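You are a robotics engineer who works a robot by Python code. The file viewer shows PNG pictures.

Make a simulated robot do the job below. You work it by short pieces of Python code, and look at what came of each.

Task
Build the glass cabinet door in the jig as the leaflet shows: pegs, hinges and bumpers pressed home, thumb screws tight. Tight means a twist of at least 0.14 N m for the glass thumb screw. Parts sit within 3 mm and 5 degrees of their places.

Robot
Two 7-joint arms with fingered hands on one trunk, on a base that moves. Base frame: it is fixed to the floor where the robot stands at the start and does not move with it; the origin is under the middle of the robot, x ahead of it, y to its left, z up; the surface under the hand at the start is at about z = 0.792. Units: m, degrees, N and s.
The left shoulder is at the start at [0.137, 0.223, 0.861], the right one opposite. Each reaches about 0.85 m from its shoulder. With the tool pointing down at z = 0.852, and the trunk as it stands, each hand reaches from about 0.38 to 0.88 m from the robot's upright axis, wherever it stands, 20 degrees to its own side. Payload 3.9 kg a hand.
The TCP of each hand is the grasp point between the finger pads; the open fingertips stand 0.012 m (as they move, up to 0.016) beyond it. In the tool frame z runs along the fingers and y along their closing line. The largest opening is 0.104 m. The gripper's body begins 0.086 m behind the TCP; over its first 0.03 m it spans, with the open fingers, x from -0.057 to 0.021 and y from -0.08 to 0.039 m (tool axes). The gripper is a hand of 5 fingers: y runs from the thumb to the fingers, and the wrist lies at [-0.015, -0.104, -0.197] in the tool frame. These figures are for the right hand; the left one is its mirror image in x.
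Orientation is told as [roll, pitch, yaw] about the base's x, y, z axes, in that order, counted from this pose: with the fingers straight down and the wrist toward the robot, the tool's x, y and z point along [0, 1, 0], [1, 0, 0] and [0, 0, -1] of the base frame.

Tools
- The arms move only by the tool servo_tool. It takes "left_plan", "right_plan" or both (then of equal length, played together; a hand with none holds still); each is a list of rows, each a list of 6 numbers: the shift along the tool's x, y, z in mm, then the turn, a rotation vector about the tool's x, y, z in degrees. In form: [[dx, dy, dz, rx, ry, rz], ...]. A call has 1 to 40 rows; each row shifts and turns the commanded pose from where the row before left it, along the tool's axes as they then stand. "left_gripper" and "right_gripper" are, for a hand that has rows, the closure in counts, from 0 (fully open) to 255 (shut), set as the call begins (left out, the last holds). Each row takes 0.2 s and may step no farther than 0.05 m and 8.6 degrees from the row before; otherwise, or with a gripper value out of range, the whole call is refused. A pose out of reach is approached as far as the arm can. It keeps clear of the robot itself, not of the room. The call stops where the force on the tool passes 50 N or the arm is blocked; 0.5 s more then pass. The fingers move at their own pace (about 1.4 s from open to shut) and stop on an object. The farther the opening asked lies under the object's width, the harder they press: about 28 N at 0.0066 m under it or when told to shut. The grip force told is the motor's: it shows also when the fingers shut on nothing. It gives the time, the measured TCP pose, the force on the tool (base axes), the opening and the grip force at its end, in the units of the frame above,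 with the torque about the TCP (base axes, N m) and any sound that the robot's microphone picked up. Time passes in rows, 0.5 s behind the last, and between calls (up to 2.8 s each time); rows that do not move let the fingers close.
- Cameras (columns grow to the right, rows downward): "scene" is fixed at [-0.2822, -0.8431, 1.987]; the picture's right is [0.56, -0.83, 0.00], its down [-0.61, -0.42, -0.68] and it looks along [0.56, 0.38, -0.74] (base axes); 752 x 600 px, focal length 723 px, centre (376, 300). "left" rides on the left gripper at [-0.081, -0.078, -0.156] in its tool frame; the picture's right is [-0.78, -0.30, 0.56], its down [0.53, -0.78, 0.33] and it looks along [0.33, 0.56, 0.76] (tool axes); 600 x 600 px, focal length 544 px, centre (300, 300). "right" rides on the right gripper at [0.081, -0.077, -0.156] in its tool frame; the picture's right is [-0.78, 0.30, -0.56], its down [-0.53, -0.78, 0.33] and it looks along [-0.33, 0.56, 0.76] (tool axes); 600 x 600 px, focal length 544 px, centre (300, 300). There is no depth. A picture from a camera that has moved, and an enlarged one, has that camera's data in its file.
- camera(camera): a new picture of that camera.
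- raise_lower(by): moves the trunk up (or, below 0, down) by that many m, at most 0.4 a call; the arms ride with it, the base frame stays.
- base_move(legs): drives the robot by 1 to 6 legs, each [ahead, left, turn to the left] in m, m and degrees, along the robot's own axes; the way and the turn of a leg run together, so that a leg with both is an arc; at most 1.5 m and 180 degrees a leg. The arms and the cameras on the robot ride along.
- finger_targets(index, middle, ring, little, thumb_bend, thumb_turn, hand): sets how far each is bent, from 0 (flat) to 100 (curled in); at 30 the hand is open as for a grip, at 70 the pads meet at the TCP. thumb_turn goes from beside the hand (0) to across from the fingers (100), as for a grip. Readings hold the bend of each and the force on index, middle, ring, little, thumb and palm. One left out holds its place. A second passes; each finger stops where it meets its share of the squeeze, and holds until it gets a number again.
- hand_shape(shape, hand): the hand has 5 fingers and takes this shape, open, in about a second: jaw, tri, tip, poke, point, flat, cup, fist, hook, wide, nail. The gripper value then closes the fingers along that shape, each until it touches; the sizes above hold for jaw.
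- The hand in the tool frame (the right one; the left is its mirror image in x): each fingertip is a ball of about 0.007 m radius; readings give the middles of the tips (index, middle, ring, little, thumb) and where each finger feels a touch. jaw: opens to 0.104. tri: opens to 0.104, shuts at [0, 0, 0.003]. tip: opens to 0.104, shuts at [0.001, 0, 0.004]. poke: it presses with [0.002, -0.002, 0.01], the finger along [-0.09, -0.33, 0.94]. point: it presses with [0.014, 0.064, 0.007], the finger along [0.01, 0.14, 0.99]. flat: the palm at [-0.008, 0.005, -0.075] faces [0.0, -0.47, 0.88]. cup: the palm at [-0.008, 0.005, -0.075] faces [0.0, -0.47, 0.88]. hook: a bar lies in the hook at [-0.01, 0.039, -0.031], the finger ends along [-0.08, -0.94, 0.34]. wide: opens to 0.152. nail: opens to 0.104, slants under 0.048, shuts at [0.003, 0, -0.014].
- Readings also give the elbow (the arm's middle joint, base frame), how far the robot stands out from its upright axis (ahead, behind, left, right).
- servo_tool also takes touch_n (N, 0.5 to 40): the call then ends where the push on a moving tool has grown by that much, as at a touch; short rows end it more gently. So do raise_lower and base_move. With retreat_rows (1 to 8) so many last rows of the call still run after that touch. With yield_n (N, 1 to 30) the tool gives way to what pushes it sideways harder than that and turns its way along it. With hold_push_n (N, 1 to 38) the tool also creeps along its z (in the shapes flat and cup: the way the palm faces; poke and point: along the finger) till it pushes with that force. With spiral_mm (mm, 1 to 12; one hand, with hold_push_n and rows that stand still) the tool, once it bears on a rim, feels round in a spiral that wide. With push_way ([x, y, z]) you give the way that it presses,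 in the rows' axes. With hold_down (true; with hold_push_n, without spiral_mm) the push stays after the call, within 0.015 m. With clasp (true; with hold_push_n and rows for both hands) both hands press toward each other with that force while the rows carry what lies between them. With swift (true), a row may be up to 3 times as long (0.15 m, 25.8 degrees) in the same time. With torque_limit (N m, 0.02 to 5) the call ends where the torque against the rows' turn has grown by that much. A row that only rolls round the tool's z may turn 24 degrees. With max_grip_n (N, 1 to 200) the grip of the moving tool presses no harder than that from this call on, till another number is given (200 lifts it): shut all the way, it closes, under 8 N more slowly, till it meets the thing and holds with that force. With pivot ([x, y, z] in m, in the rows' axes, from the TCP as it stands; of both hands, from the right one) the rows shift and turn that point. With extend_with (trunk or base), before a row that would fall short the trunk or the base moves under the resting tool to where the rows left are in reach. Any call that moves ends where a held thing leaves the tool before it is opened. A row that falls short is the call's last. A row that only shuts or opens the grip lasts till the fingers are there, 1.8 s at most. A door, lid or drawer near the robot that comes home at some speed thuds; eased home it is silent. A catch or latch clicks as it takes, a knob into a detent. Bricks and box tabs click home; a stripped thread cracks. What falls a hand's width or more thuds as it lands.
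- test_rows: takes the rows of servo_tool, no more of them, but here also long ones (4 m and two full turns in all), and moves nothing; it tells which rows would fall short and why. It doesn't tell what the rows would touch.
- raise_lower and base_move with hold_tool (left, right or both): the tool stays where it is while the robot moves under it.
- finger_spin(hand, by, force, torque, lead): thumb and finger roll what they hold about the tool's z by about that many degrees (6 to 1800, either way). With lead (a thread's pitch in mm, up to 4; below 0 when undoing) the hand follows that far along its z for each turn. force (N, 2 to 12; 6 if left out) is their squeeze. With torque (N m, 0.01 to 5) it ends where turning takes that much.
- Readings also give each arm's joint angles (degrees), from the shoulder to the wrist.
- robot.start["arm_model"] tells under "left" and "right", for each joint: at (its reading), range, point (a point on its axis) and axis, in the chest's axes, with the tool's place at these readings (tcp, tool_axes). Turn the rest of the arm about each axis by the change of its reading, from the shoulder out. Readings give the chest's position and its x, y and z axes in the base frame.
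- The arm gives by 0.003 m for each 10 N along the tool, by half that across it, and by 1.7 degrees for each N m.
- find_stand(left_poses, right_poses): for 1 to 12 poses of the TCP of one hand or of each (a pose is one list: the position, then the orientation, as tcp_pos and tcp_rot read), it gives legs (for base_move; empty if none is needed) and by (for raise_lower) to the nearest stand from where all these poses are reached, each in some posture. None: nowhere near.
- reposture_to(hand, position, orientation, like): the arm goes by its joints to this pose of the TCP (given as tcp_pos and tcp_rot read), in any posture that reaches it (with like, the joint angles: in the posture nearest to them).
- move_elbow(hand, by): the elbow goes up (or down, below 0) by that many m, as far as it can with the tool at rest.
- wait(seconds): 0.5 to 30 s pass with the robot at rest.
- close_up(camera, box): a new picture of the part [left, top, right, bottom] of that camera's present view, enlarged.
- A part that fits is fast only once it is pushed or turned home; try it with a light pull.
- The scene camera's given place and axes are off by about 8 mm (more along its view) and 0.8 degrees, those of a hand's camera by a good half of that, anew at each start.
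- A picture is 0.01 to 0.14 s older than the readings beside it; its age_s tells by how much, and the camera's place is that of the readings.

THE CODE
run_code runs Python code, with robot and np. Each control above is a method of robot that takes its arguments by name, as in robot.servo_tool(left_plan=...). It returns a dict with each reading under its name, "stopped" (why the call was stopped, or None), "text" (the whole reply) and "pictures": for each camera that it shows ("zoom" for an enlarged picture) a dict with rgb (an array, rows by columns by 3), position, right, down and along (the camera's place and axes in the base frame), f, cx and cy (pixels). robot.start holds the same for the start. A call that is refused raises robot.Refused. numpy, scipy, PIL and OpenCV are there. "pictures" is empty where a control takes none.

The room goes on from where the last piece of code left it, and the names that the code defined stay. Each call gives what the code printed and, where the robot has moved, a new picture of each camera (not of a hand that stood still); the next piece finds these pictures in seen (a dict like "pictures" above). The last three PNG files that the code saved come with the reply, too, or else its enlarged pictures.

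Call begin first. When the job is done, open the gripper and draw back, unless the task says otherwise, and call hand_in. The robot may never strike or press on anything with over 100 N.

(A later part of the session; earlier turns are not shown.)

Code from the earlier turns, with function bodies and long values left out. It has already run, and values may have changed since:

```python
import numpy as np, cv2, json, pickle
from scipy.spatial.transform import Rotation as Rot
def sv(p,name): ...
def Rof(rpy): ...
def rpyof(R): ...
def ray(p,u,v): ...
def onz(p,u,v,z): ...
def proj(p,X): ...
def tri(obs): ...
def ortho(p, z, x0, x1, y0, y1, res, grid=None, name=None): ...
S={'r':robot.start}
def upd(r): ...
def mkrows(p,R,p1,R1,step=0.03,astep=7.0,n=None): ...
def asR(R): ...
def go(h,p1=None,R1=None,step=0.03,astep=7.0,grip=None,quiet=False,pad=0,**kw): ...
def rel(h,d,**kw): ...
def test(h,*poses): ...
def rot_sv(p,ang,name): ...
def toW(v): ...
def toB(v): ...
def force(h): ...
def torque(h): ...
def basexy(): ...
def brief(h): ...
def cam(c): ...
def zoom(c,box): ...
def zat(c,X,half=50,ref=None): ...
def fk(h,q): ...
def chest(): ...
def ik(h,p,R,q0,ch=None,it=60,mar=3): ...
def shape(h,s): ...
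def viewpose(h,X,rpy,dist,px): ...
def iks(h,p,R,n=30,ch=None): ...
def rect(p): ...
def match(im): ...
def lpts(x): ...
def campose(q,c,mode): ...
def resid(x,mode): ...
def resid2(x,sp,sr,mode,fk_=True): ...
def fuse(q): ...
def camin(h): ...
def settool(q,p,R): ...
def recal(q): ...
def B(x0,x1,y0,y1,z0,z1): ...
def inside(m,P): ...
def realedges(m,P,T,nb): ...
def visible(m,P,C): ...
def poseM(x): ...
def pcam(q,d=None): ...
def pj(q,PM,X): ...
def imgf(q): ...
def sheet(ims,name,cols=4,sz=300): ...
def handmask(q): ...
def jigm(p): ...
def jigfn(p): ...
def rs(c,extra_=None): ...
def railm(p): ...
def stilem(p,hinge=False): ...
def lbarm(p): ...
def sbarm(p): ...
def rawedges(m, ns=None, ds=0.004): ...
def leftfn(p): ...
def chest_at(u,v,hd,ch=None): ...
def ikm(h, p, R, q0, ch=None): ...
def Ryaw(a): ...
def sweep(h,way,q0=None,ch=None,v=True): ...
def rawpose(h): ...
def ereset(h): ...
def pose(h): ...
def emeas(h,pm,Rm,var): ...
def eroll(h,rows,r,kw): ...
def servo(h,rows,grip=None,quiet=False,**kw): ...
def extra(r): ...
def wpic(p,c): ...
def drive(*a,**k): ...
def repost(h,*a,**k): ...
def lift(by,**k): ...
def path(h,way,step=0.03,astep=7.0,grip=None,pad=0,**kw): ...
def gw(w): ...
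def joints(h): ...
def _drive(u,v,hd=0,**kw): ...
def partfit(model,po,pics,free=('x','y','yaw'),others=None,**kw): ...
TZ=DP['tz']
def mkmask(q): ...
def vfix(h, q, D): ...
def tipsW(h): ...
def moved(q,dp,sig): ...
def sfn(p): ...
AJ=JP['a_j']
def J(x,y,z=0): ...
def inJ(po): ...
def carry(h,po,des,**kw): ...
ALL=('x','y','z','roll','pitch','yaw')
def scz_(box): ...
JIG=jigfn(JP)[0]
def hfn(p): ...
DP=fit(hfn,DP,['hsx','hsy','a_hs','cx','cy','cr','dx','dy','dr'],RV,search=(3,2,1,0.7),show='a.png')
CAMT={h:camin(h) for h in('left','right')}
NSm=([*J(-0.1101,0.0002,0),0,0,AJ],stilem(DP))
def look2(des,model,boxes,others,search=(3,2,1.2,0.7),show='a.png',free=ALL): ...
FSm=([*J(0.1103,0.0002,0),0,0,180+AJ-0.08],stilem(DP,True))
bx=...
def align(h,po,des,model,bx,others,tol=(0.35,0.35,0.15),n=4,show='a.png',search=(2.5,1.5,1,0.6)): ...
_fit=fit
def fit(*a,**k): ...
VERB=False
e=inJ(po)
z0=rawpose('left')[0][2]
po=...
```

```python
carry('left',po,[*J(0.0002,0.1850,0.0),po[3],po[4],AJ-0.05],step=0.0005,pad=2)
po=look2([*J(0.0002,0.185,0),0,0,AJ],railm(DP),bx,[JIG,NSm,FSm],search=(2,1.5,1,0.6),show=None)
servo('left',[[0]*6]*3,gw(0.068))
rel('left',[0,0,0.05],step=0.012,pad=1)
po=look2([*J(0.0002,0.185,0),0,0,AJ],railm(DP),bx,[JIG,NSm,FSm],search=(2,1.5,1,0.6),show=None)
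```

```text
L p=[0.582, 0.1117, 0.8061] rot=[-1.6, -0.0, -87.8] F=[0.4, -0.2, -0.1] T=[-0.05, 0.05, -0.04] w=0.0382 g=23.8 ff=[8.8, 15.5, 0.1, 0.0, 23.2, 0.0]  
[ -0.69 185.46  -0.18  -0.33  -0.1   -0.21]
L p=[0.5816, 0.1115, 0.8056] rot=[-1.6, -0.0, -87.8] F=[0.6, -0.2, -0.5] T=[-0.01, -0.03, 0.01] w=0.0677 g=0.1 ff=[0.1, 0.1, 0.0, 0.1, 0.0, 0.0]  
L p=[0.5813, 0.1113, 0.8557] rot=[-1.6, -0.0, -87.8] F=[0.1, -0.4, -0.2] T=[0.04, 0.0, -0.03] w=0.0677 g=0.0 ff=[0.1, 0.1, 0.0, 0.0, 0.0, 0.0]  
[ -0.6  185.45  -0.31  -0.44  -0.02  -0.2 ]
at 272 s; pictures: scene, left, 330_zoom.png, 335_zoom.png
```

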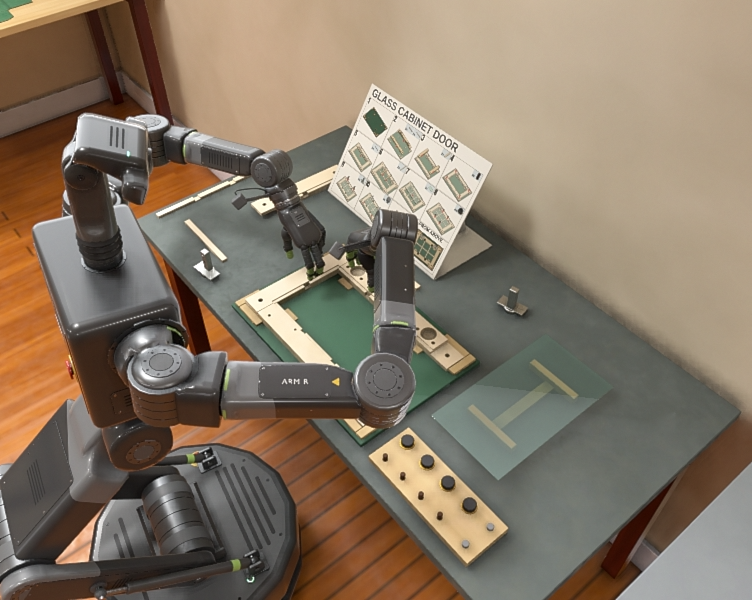

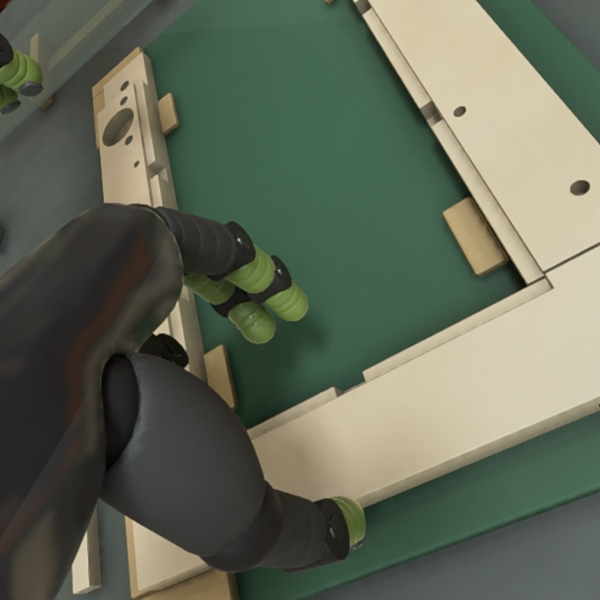

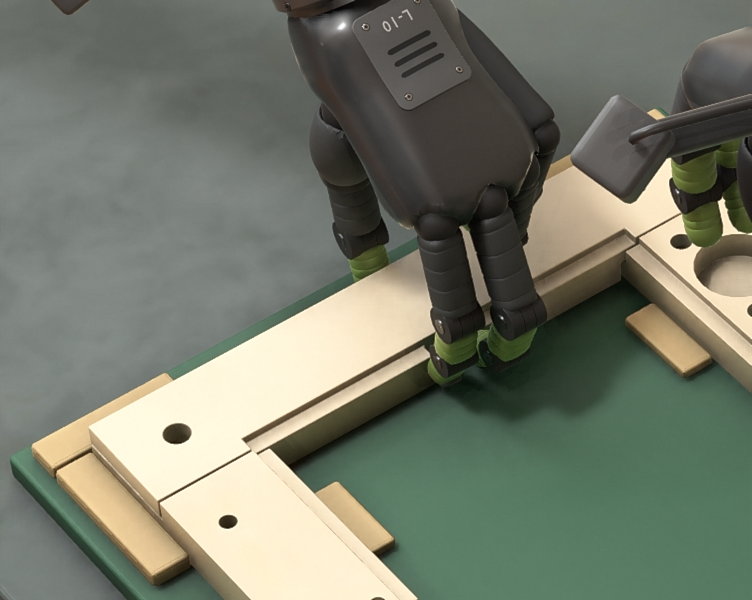

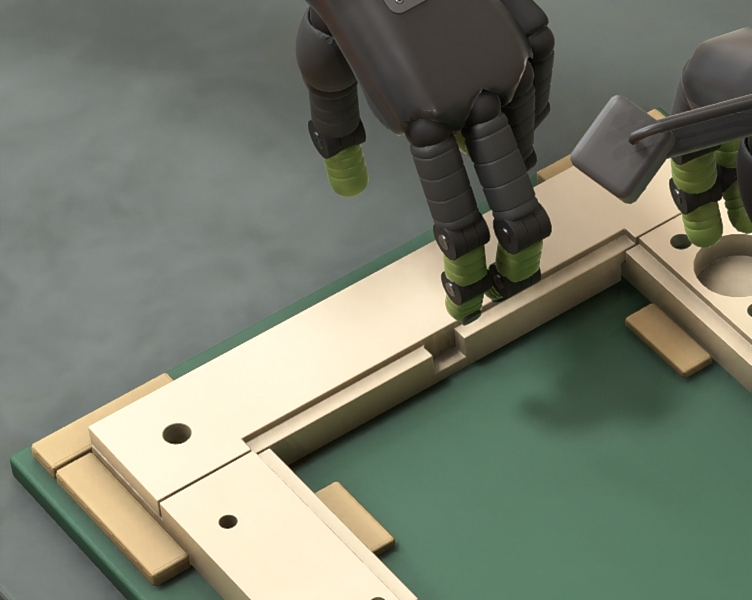

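```python
LRm=([*J(-0.0006,0.18545,0),0,0,AJ-0.2],railm(DP))
go('right',[0.52,-0.33,0.97],[0,0,55],quiet=True)
R2=[DP['r2x'],DP['r2y'],TZ,0,0,DP['a_r2']]
path('left',[([0.62,0.25,0.88],[0,0,-90]),([0.758,0.398,0.88],[0,0,-90+R2[5]]),([0.758,0.398,0.835],None)],pad=2,grip=gw(0.066));joints('left')
q=cam('left');VERB=True
po,D=partfit(railm(DP),R2,[q],free=(),sig=(0.002,0.08),show='a.png');vfix('left',q,D[0]);print(brief('left'));VERB=False
r=go('left',[0.758,0.3981,0.7945],[0,0,-90+R2[5]],step=0.008,touch_n=4,pad=1)
if not r['stopped']:
    servo('left',[[0]*6]*5,255,max_grip_n=26);print(S['left_fingertips'])
    rel('left',[0,0.003,0.03],step=0.008,pad=2)
    q=cam('left');p,R=pose('left');VERB=True
    po,D=partfit(railm(DP),[p[0]+0.019,p[1],p[2]-0.013,0,0,R2[5]],[q],free=ALL,sig=(1e-5,1e-3),show='a.png');VERB=False
```

```text
L p=[0.7584, 0.3983, 0.8367] rot=[0.2, -0.0, -90.7] F=[-0.4, -0.1, 0.0] T=[0.01, 0.0, 0.01] w=0.0663 g=0.0 ff=[0.1, 0.1, 0.0, 0.0, 0.0, 0.0]  
left [80.4, 51.1, -68.0, 35.1, 113.2, -92.3, -97.6] elbow [0.475 0.449 1.052]
fit n= [128] rms 0.71 
 view shifts [[1.2, -0.2, -0.08, -0.0, 0.05, 0.16]]
L p=[0.7589, 0.3983, 0.8363] rot=[0.2, -0.0, -90.5] F=[-0.4, -0.1, 0.0] T=[0.01, 0.0, 0.01] w=0.0663 g=0.0 ff=[0.1, 0.1, 0.0, 0.0, 0.0, 0.0]
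L p=[0.7581, 0.3982, 0.7945] rot=[0.1, -0.0, -90.7] F=[-0.2, -0.1, -0.5] T=[-0.01, 0.01, 0.0] w=0.0663 g=0.1 ff=[0.0, 0.0, 0.0, 0.0, 0.0, 0.0]  
L p=[0.7582, 0.3982, 0.7944] rot=[0.2, -0.0, -90.7] F=[0.2, -0.4, -1.3] T=[0.03, 0.02, -0.02] w=0.0404 g=26.1 ff=[12.6, 11.5, 0.1, 0.0, 23.6, 0.0]  
[[-0.0073, 0.0282, 0.0042], [0.0093, 0.0292, 0.0029], [0.0259, -0.006, -0.0638], [0.0357, -0.0074, -0.0691], [-0.0001, -0.0306, 0.003]]
L p=[0.7583, 0.4013, 0.8245] rot=[0.2, 0.1, -90.7] F=[-0.0, -0.6, -1.1] T=[0.02, 0.01, 0.0] w=0.0402 g=26.4 ff=[12.5, 11.1, 0.0, 0.0, 23.6, 0.0]  
fit n= [134] rms 0.40 x=0.7767(0.1) y=0.4017(0.1) z=0.8115(0.3) roll=0.90(0.21) pitch=2.11(0.19) yaw=-1.89(0.07)
 view shifts [[0.0, -0.0, 0.0, -0.0, -0.0, 0.0]]
at 284 s; pictures: scene, right, left, a.png
```

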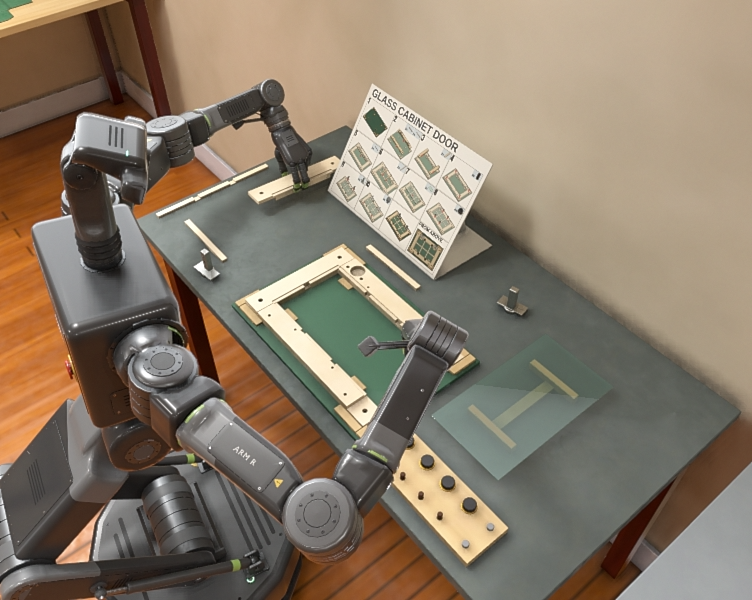

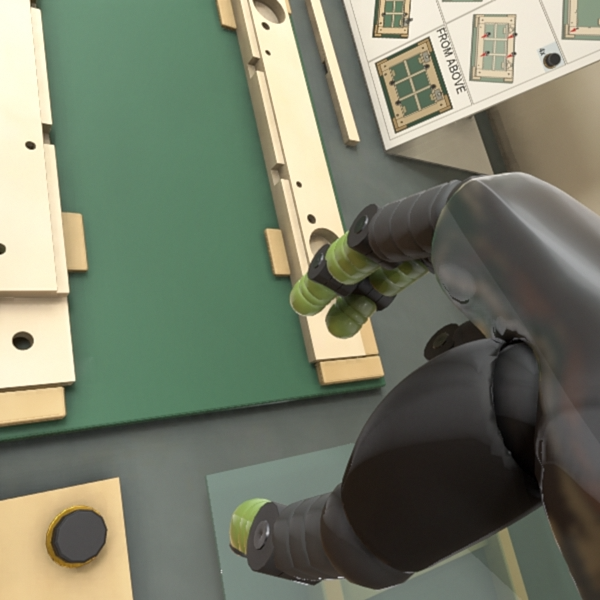

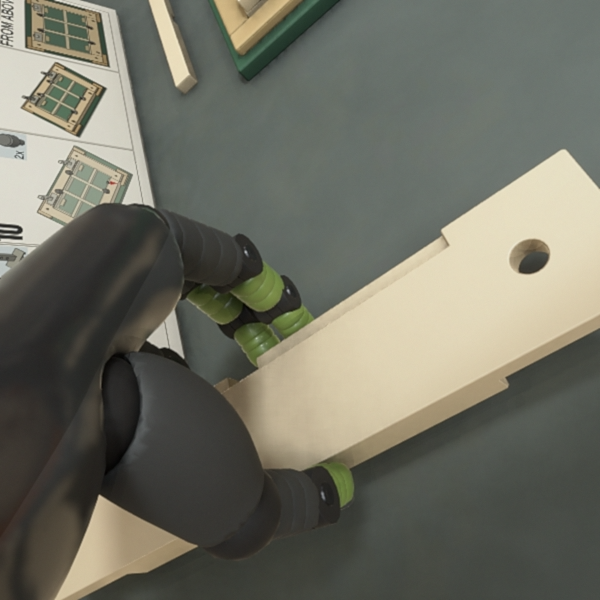

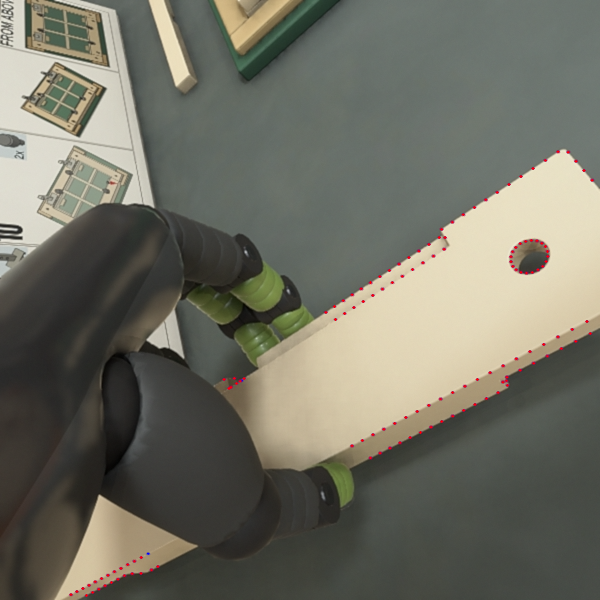

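```python
def held(h,po):
    t,Rp=poseM(po);p,R=pose(h);return R.T@(t-p),R.T@Rp
def toolfor(H,des):
    t,Rp=poseM(des);R=Rp@H[1].T;return t-R@H[0],R
def partat(h,H):
    p,R=pose(h);return list(p+R@H[0])+list(Rot.from_matrix(R@H[1]).as_euler('xyz',degrees=True))
H=held('left',po)
go('right',[0.50,-0.38,0.97],[0,0,50],quiet=True)
way=[([0.75,0.41,0.88],[0,0,-90]),([0.60,0.36,0.89],[0,0,-85]),([0.58,0.18,0.89],[0,0,-45]),toolfor(H,[*J(0,-0.01,0.06),0,0,90+AJ]),toolfor(H,[*J(0,-0.01,0.022),0,0,90+AJ])]
t=test('left',*way)
if 'every row' in t['text']:
    path('left',way,step=0.025,astep=5,pad=2)
    po=look2(partat('left',H),railm(DP),[],[JIG,NSm,FSm,LRm],search=(5,4,3,2,1))
```

```text
test 18 every row is in reach
left fingertips at the last pose, as now bent (base frame): [[0.552, -0.271, 0.824], [0.557, -0.254, 0.824], [0.528, -0.233, 0.895], [0.529, -0.221, 0.9], [0.498, -0.247, 0.824]]
L p=[0.5765, -0.1003, 0.8274] rot=[2.3, -1.0, 0.5] F=[-0.2, 0.0, -1.4] T=[-0.03, 0.0, 0.0] w=0.0396 g=25.6 ff=[13.6, 11.1, 0.1, 0.1, 24.7, 0.1]  
[ -1.92 -10.17  19.9   -0.59   2.07  89.51]
at 293 s; pictures: scene, right, left, a.png
```

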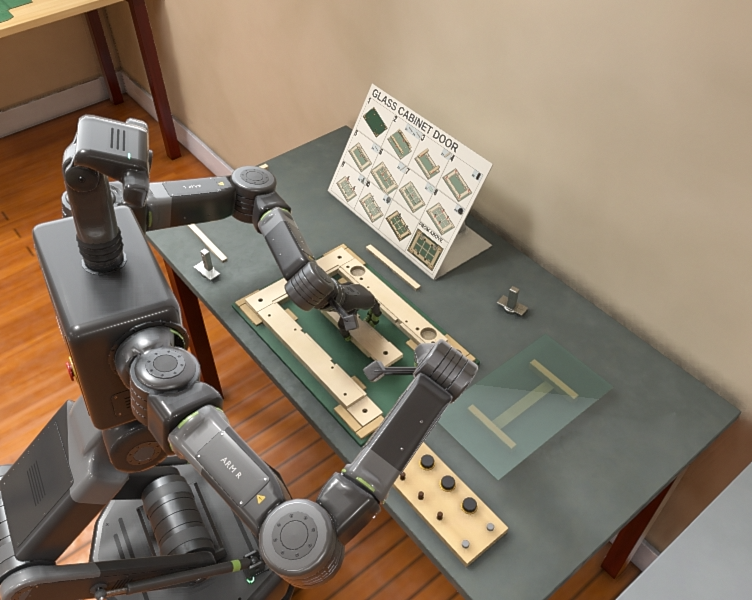

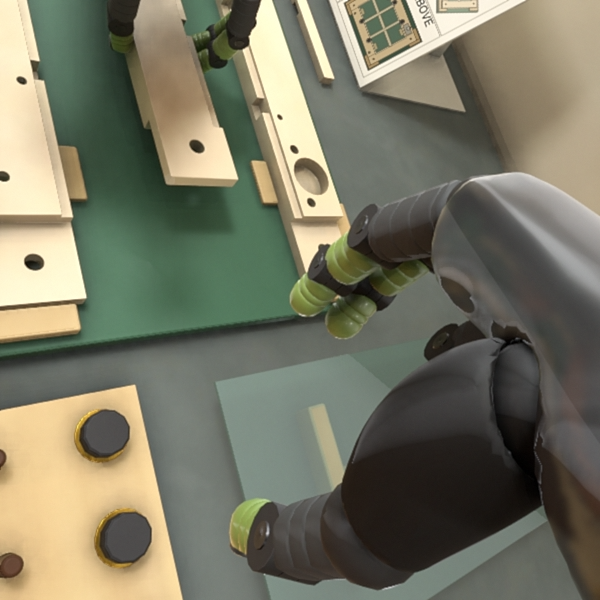

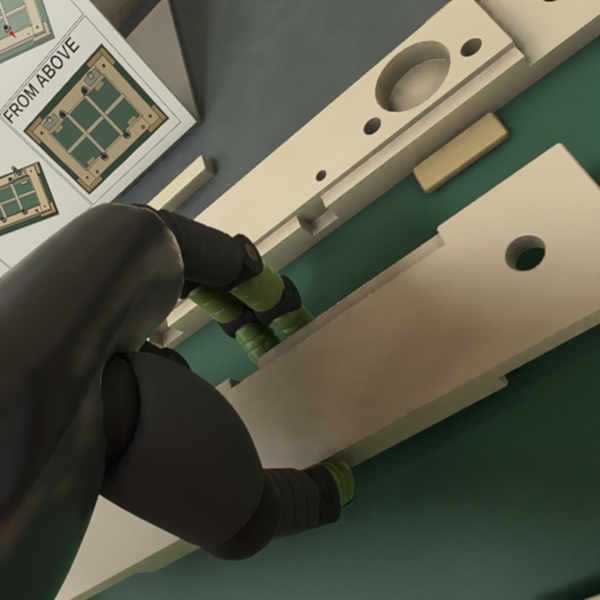

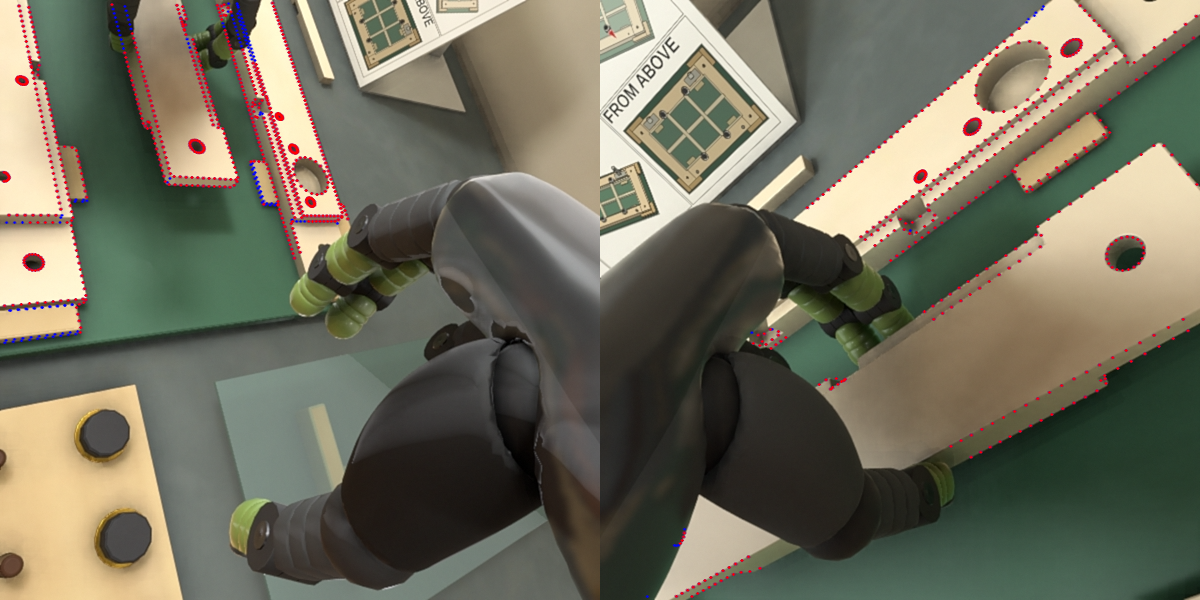

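```python
carry('left',po,[*J(-0.002,-0.01,0.006),0,0.3,90+AJ],step=0.005,pad=1)
rel('left',[0,0,-0.010],step=0.0015,touch_n=4,pad=1)
servo('left',[[0]*6]*3,gw(0.068))
rel('left',[0,0,0.07],step=0.015,quiet=True)
go('left',[0.52,0.25,0.95],[0,0,-60])
r=go('right',J(-0.002,-0.01-0.0175,0.10),[0,0,AJ],grip=gw(0.066),quiet=True)
r=go('right',J(-0.002,-0.01-0.0175,0.05),[0,0,AJ],pad=2);joints('right')
q=cam('right');VERB=True
po,D=partfit(railm(DP),[*J(-0.002,-0.01,0),0,0,90+AJ],[q,cam('left')],others=[JIG,NSm,FSm,LRm],sig=(0.001,0.08),show='a.png');vfix('right',q,D[0]);print(inJ(po),brief('right'));VERB=False
```

```text
L p=[0.5762, -0.1004, 0.8136] rot=[4.1, -0.3, 0.8] F=[-0.1, 0.2, -0.4] T=[-0.04, 0.01, 0.01] w=0.0396 g=25.7 ff=[13.6, 11.1, 0.0, 0.0, 24.8, 0.0]  
L p=[0.5764, -0.1014, 0.8056] rot=[4.2, -0.1, 0.7] F=[0.6, -0.4, -1.5] T=[-0.03, 0.0, 0.02] w=0.0396 g=25.6 ff=[13.7, 11.5, 0.0, 0.0, 25.2, 0.1] STOP:stopped in row 8 (left hand): the force on the tool changed by as much as was asked; the commanded pose now lies on the row's line, as far along as the tool got stopped in row 8 (left hand): the force on the tool changed by as much as was asked; the commanded pose now lies on the row's line, as far along as the tool got
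L p=[0.5767, -0.1011, 0.8055] rot=[4.2, -0.2, 0.7] F=[-0.5, 0.3, -1.4] T=[0.02, -0.01, -0.03] w=0.0695 g=0.0 ff=[0.0, 0.0, 0.0, 0.1, 0.0, 0.0]  
L p=[0.5195, 0.2496, 0.9485] rot=[0.1, -0.3, -59.9] F=[0.5, 0.2, 0.9] T=[-0.0, -0.02, 0.02] w=0.0695 g=0.0 ff=[0.0, 0.1, 0.1, 0.0, 0.0, 0.0]  
R p=[0.5755, -0.1006, 0.8438] rot=[-0.1, 0.1, -0.5] F=[0.3, 0.5, 0.5] T=[0.04, 0.0, 0.01] w=0.0676 g=0.1 ff=[0.1, 0.0, 0.0, 0.1, 0.1, 0.1]  
right [77.9, 33.6, -82.5, 120.2, 40.4, -85.1, 74.4] elbow [ 0.368 -0.398  1.019]
fit n= [407, 974] rms 0.48 x=0.5761(0.1) y=-0.0820(0.1) yaw=89.30(0.04)
 view shifts [[0.41, -0.51, -0.27, -0.07, 0.25, -0.07], [0.93, -0.67, -0.39, -0.0, 0.05, -0.03]]
[ -1.72 -10.4    0.     0.     0.    89.82] R p=[0.5767, -0.1025, 0.8436] rot=[-0.2, 0.5, -0.6] F=[0.3, 0.5, 0.5] T=[0.04, 0.0, 0.01] w=0.0676 g=0.1 ff=[0.1, 0.0, 0.0, 0.1, 0.1, 0.1]
at 308 s; pictures: scene, right, left, a.png
```

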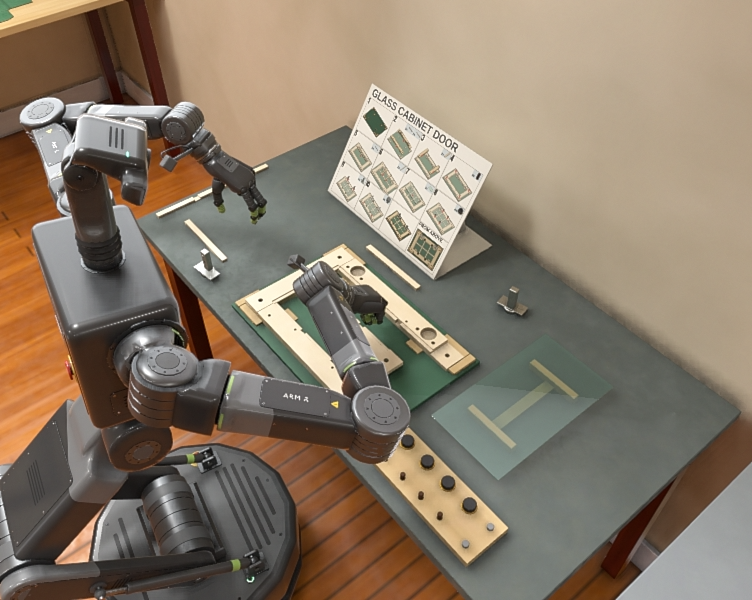

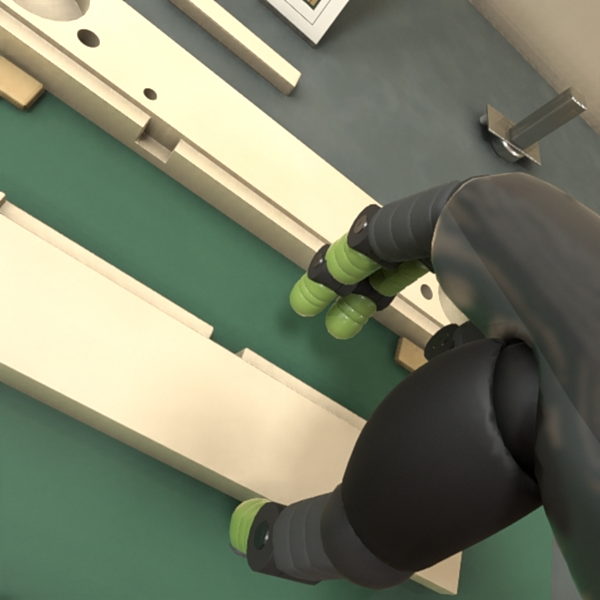

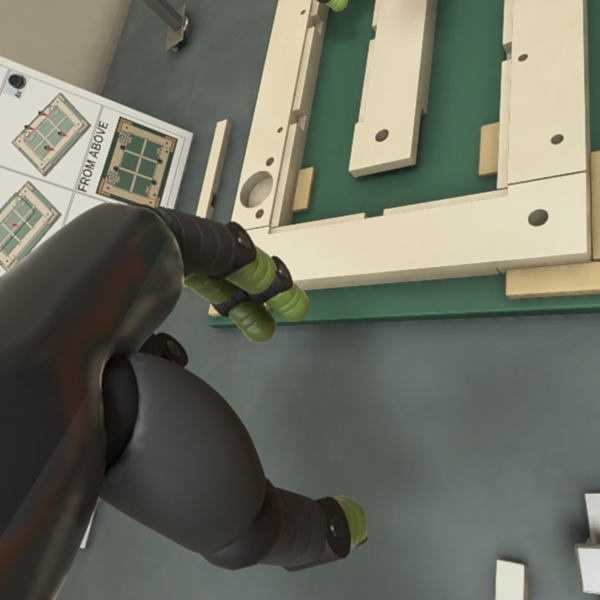

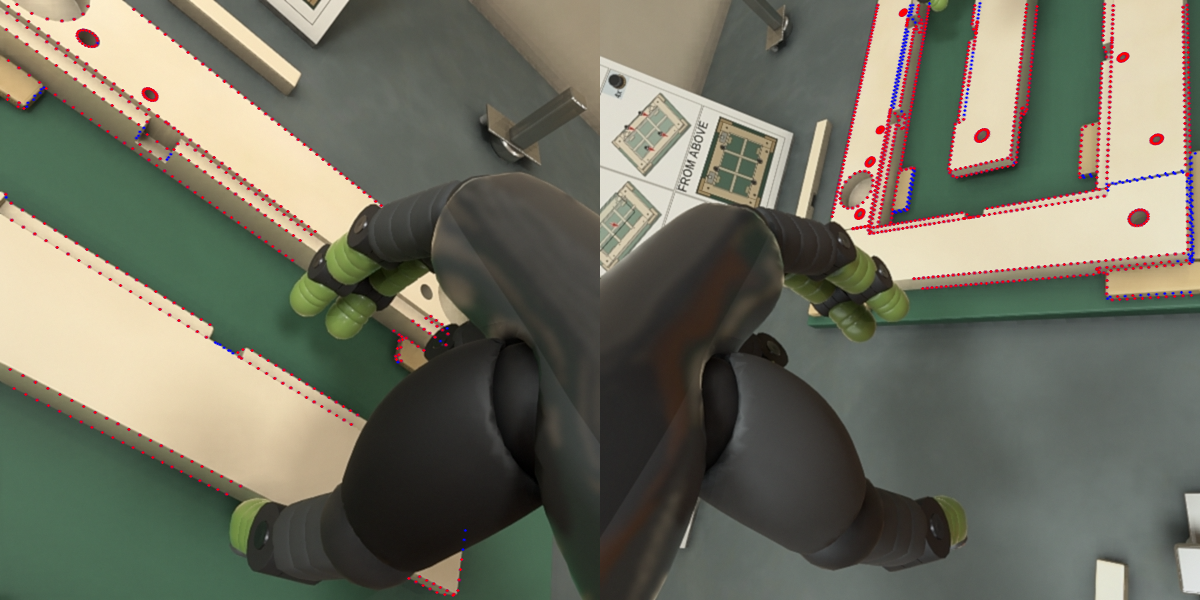

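```python
t,Rp=poseM(po);g=t+Rp@[-0.0175,0,0.0130]
r=go('right',g,[0,0,po[5]-90],step=0.008,touch_n=4,pad=1)
if not r['stopped']:
    servo('right',[[0]*6]*5,255,max_grip_n=32)
    H=held('right',po)
    rel('right',[0,0,0.05],step=0.01,pad=1)
    way=[toolfor(H,[*J(0,-0.1,0.06),0,0,135+AJ]),toolfor(H,[*J(0,-0.187,0.05),0,0,180+AJ]),toolfor(H,[*J(0,-0.187,0.02),0,0,180+AJ])]
    t=test('right',*way)
    if 'every row' in t['text']:
        path('right',way,step=0.02,astep=5,pad=2)
        p=viewpose('left',J(0,-0.15,0.01),[0,0,-75],0.38,(450,200));print(p);go('left',p,[0,0,-75],pad=1)
        bx=[('scene',[330,300,490,450])]
        po=look2(partat('right',H),railm(DP),bx,[JIG,NSm,FSm,LRm],search=(6,5,4,3,2,1))
```

```text
R p=[0.5757, -0.0992, 0.8063] rot=[-0.1, -0.1, -0.6] F=[-0.5, 1.2, 0.1] T=[-0.02, -0.01, -0.01] w=0.0676 g=0.0 ff=[0.0, 0.1, 0.0, 0.0, 0.1, 0.0]  
R p=[0.5756, -0.099, 0.806] rot=[-0.0, -0.2, -0.6] F=[-0.3, -0.8, -0.6] T=[0.02, -0.02, -0.04] w=0.0374 g=28.0 ff=[13.0, 14.6, 0.1, 0.0, 27.6, 0.0]  
R p=[0.5754, -0.0989, 0.8557] rot=[-0.1, -0.2, -0.5] F=[-1.0, -0.5, -1.6] T=[-0.05, 0.02, 0.02] w=0.0371 g=28.3 ff=[12.8, 14.9, 0.0, 0.0, 27.7, 0.0]  
test 13 every row is in reach
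right fingertips at the last pose, as now bent (base frame): [[0.498, -0.383, 0.822], [0.514, -0.389, 0.822], [0.52, -0.424, 0.892], [0.531, -0.429, 0.897], [0.489, -0.442, 0.823]]
R p=[0.593, -0.259, 0.8251] rot=[-0.0, -0.1, 89.4] F=[-0.3, 0.8, -0.7] T=[-0.02, -0.03, 0.04] w=0.0372 g=27.9 ff=[12.9, 14.5, 0.0, 0.0, 27.4, 0.1]  
[ 0.61447469 -0.06346773  0.94883885]
L p=[0.6132, -0.0632, 0.9479] rot=[-0.1, 0.1, -74.9] F=[0.4, 0.1, -0.3] T=[-0.01, 0.01, 0.02] w=0.0695 g=0.2 ff=[0.1, 0.1, 0.1, 0.0, 0.1, 0.0]  
[   0.74 -190.09   18.15    0.71    2.85  178.83]
at 322 s; pictures: scene, right, left, a.png
```

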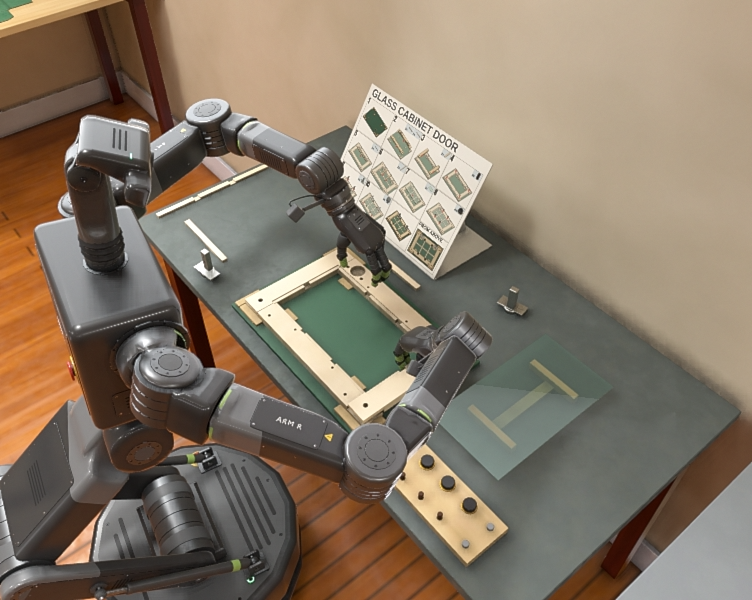

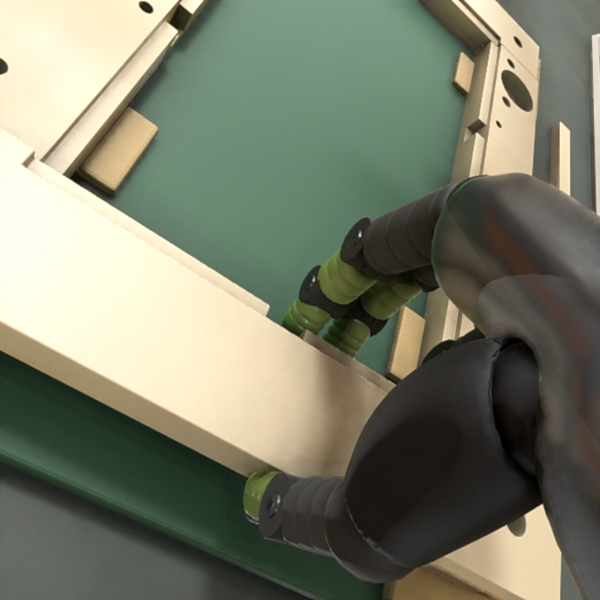

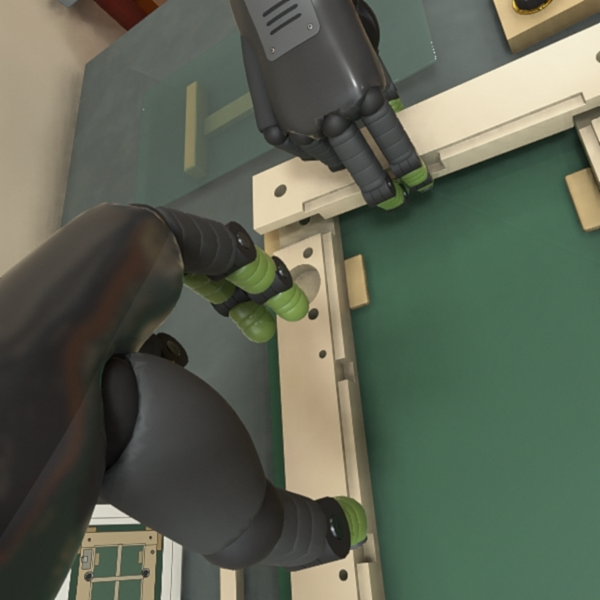

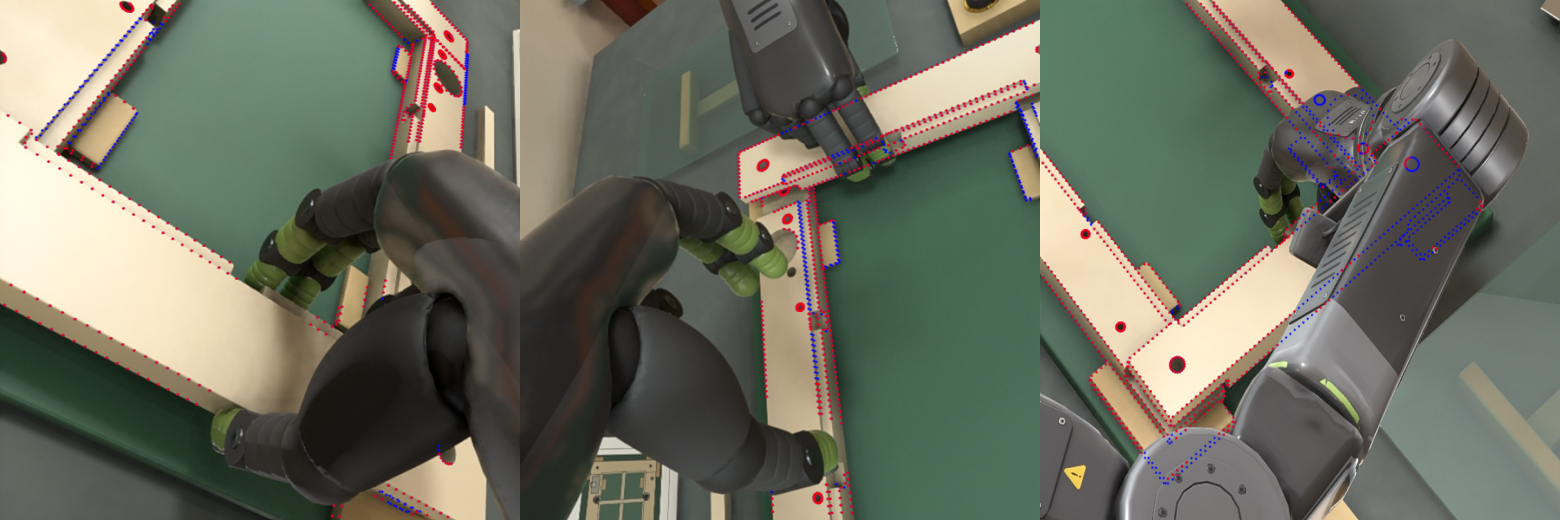

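```python
bx=[('scene',[330,350,430,430])]
po=align('right',po,[*J(0.0001,-0.1865,0.0115),0,0,180+AJ],railm(DP),bx,[JIG,NSm,FSm,LRm],tol=(0.5,0.7,0.4),n=3)
```

```text
[  -0.24 -186.29   11.49   -0.      0.01 -179.87]
R p=[0.5925, -0.2553, 0.8176] rot=[2.7, -1.0, 90.6] F=[0.2, 0.4, -1.7] T=[0.02, -0.06, 0.01] w=0.0368 g=28.1 ff=[12.7, 15.2, 0.1, 0.1, 28.0, 0.0]
at 324 s; pictures: scene, right, a.png
```

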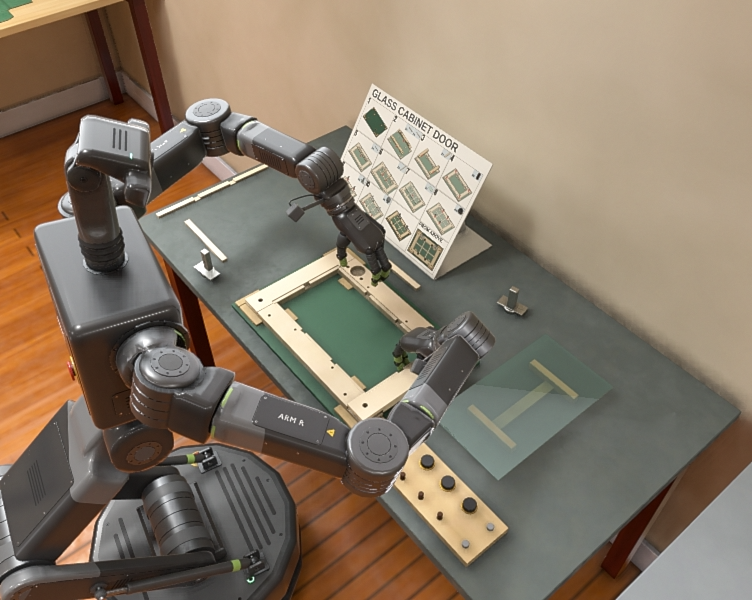

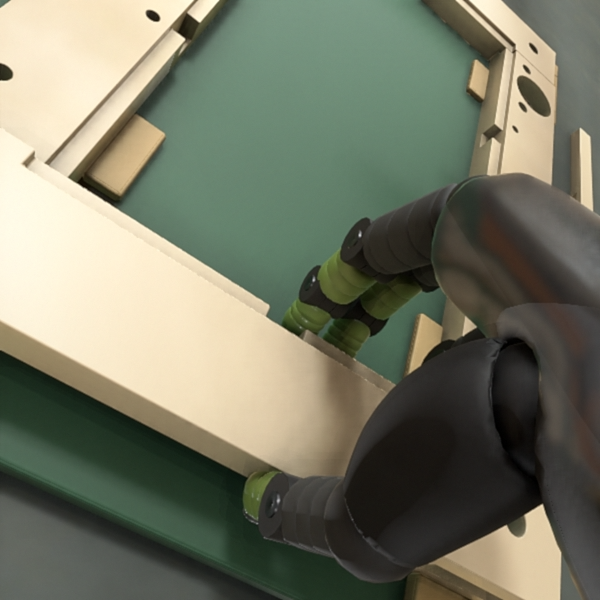

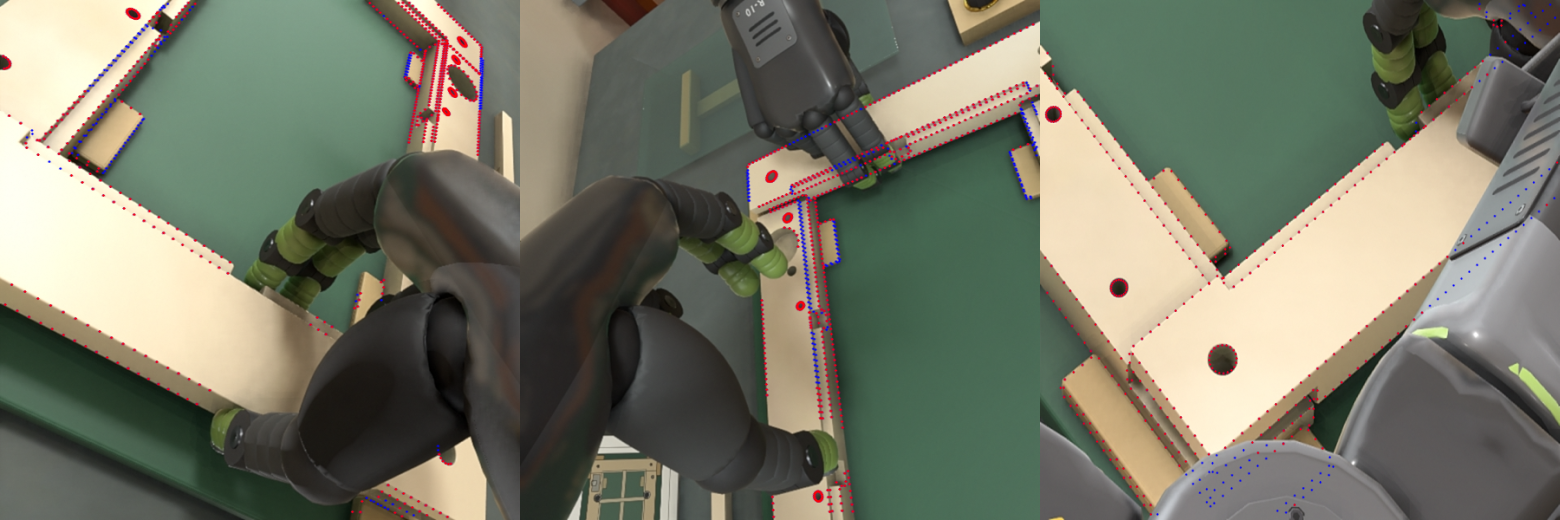

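```python
e=inJ(po);z0=rawpose('right')[0][2]
rel('right',[0.0002,0,-0.015],step=0.0012,touch_n=5,pad=2)
po=look2([*J(0,e[1]*1e-3,max(0,e[2]*1e-3+rawpose('right')[0][2]-z0)),0,0,po[5]],railm(DP),bx,[JIG,NSm,FSm,LRm],search=(3,2,1.5,1,0.6))
```

```text
R p=[0.5926, -0.2554, 0.803] rot=[2.7, -1.0, 90.6] F=[1.4, -0.2, 1.7] T=[-0.12, -0.03, -0.03] w=0.0367 g=28.0 ff=[12.6, 15.1, 0.0, 0.0, 28.3, 0.0]  
[   0.15 -185.05   -0.8     0.67   -0.07 -179.97]
at 327 s; pictures: scene, right, a.png
```

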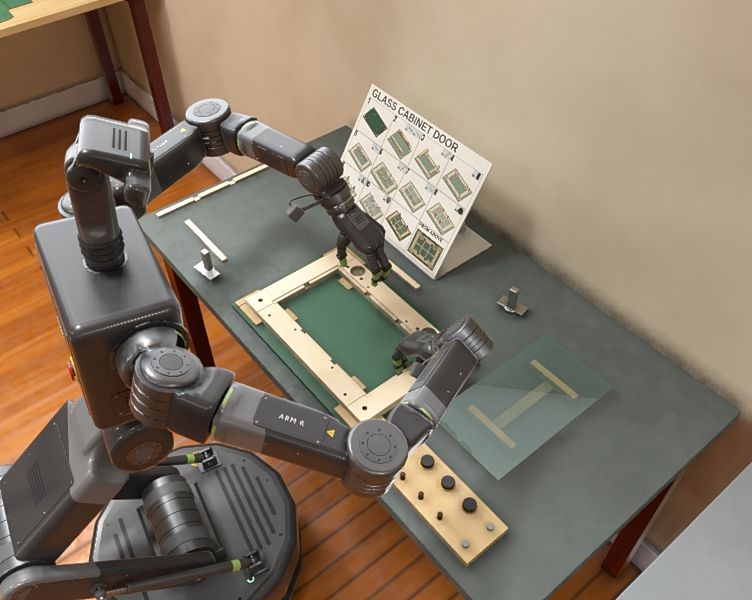

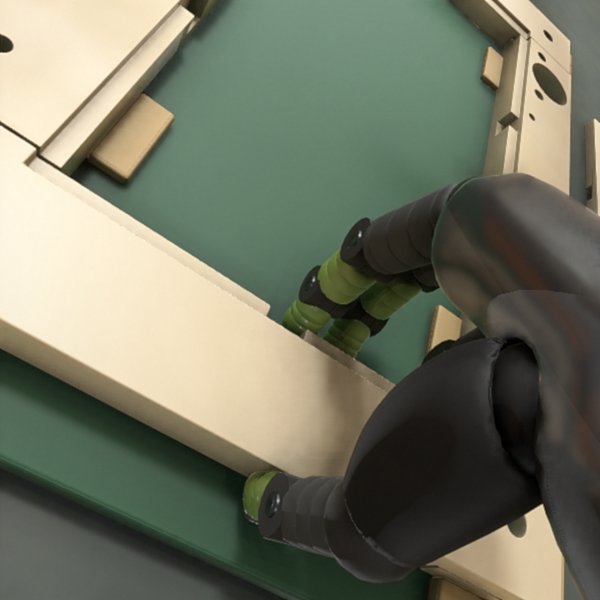

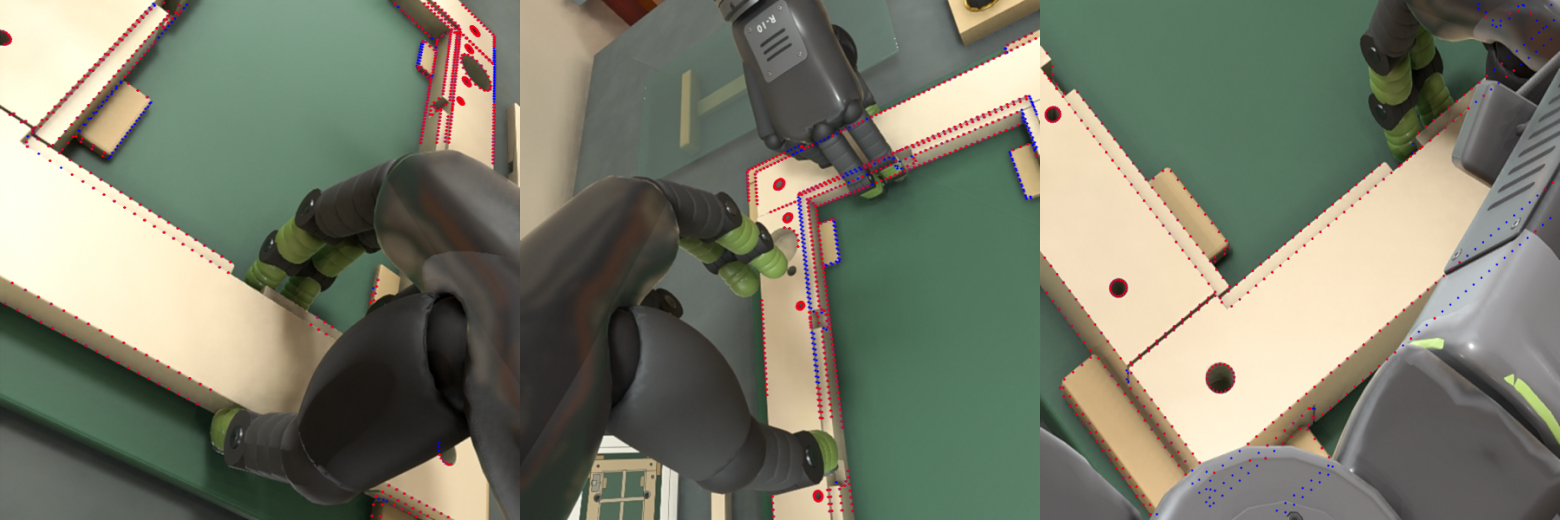

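```python
rel('right',[0,0,0.0008],quiet=True)
servo('right',[[0]*6]*3,gw(0.068),quiet=True)
rel('right',[0,0,0.07],step=0.015,quiet=True)
RRm=([*J(0.00015,-0.18505,0),0,0,180+AJ],railm(DP))
def nadir(h,X,yaw,dist,px=None):
    px=px or ((120,400) if h=='right' else (480,400))
    R=Ryaw(yaw);o,M=CAMT[h];d=R@M@np.array([(px[0]-300)/544,(px[1]-300)/544,1]);d/=np.linalg.norm(d)
    ax=np.cross(d,[0,0,-1]);R=Rot.from_rotvec(ax/np.linalg.norm(ax)*np.arcsin(np.linalg.norm(ax))).as_matrix()@R
    return np.array(X)+[0,0,dist]-R@o,R
HV={}
go('left',[0.55,0.15,0.93],[0,0,-50],quiet=True)
for h,sx,sy,yw in(('right',-1,-1,30),('right',1,-1,30),('left',-1,1,-40),('left',1,1,-40)):
    X=J(0.11*sx,0.185*sy,0.0185);p,R=nadir(h,X,yw,0.25);print(np.round(p,3),np.round(rpyof(R)))
    r=go(h,p,R,pad=2,quiet=True);q=cam(h);HV[sx,sy]=(q,zat(h,X,50,q))
sheet([HV[k][1] for k in((1,1),(1,-1),(-1,1),(-1,-1))],'a.png',2,600)
```

```text
[ 0.514 -0.287  0.888] [ 9. 17. 31.]
[ 0.734 -0.289  0.888] [ 9. 17. 31.]
[0.526 0.14  0.872] [-10.  17. -41.]
[0.746 0.138 0.872] [-10.  17. -41.]
at 343 s; pictures: scene, right, left, a.png
```

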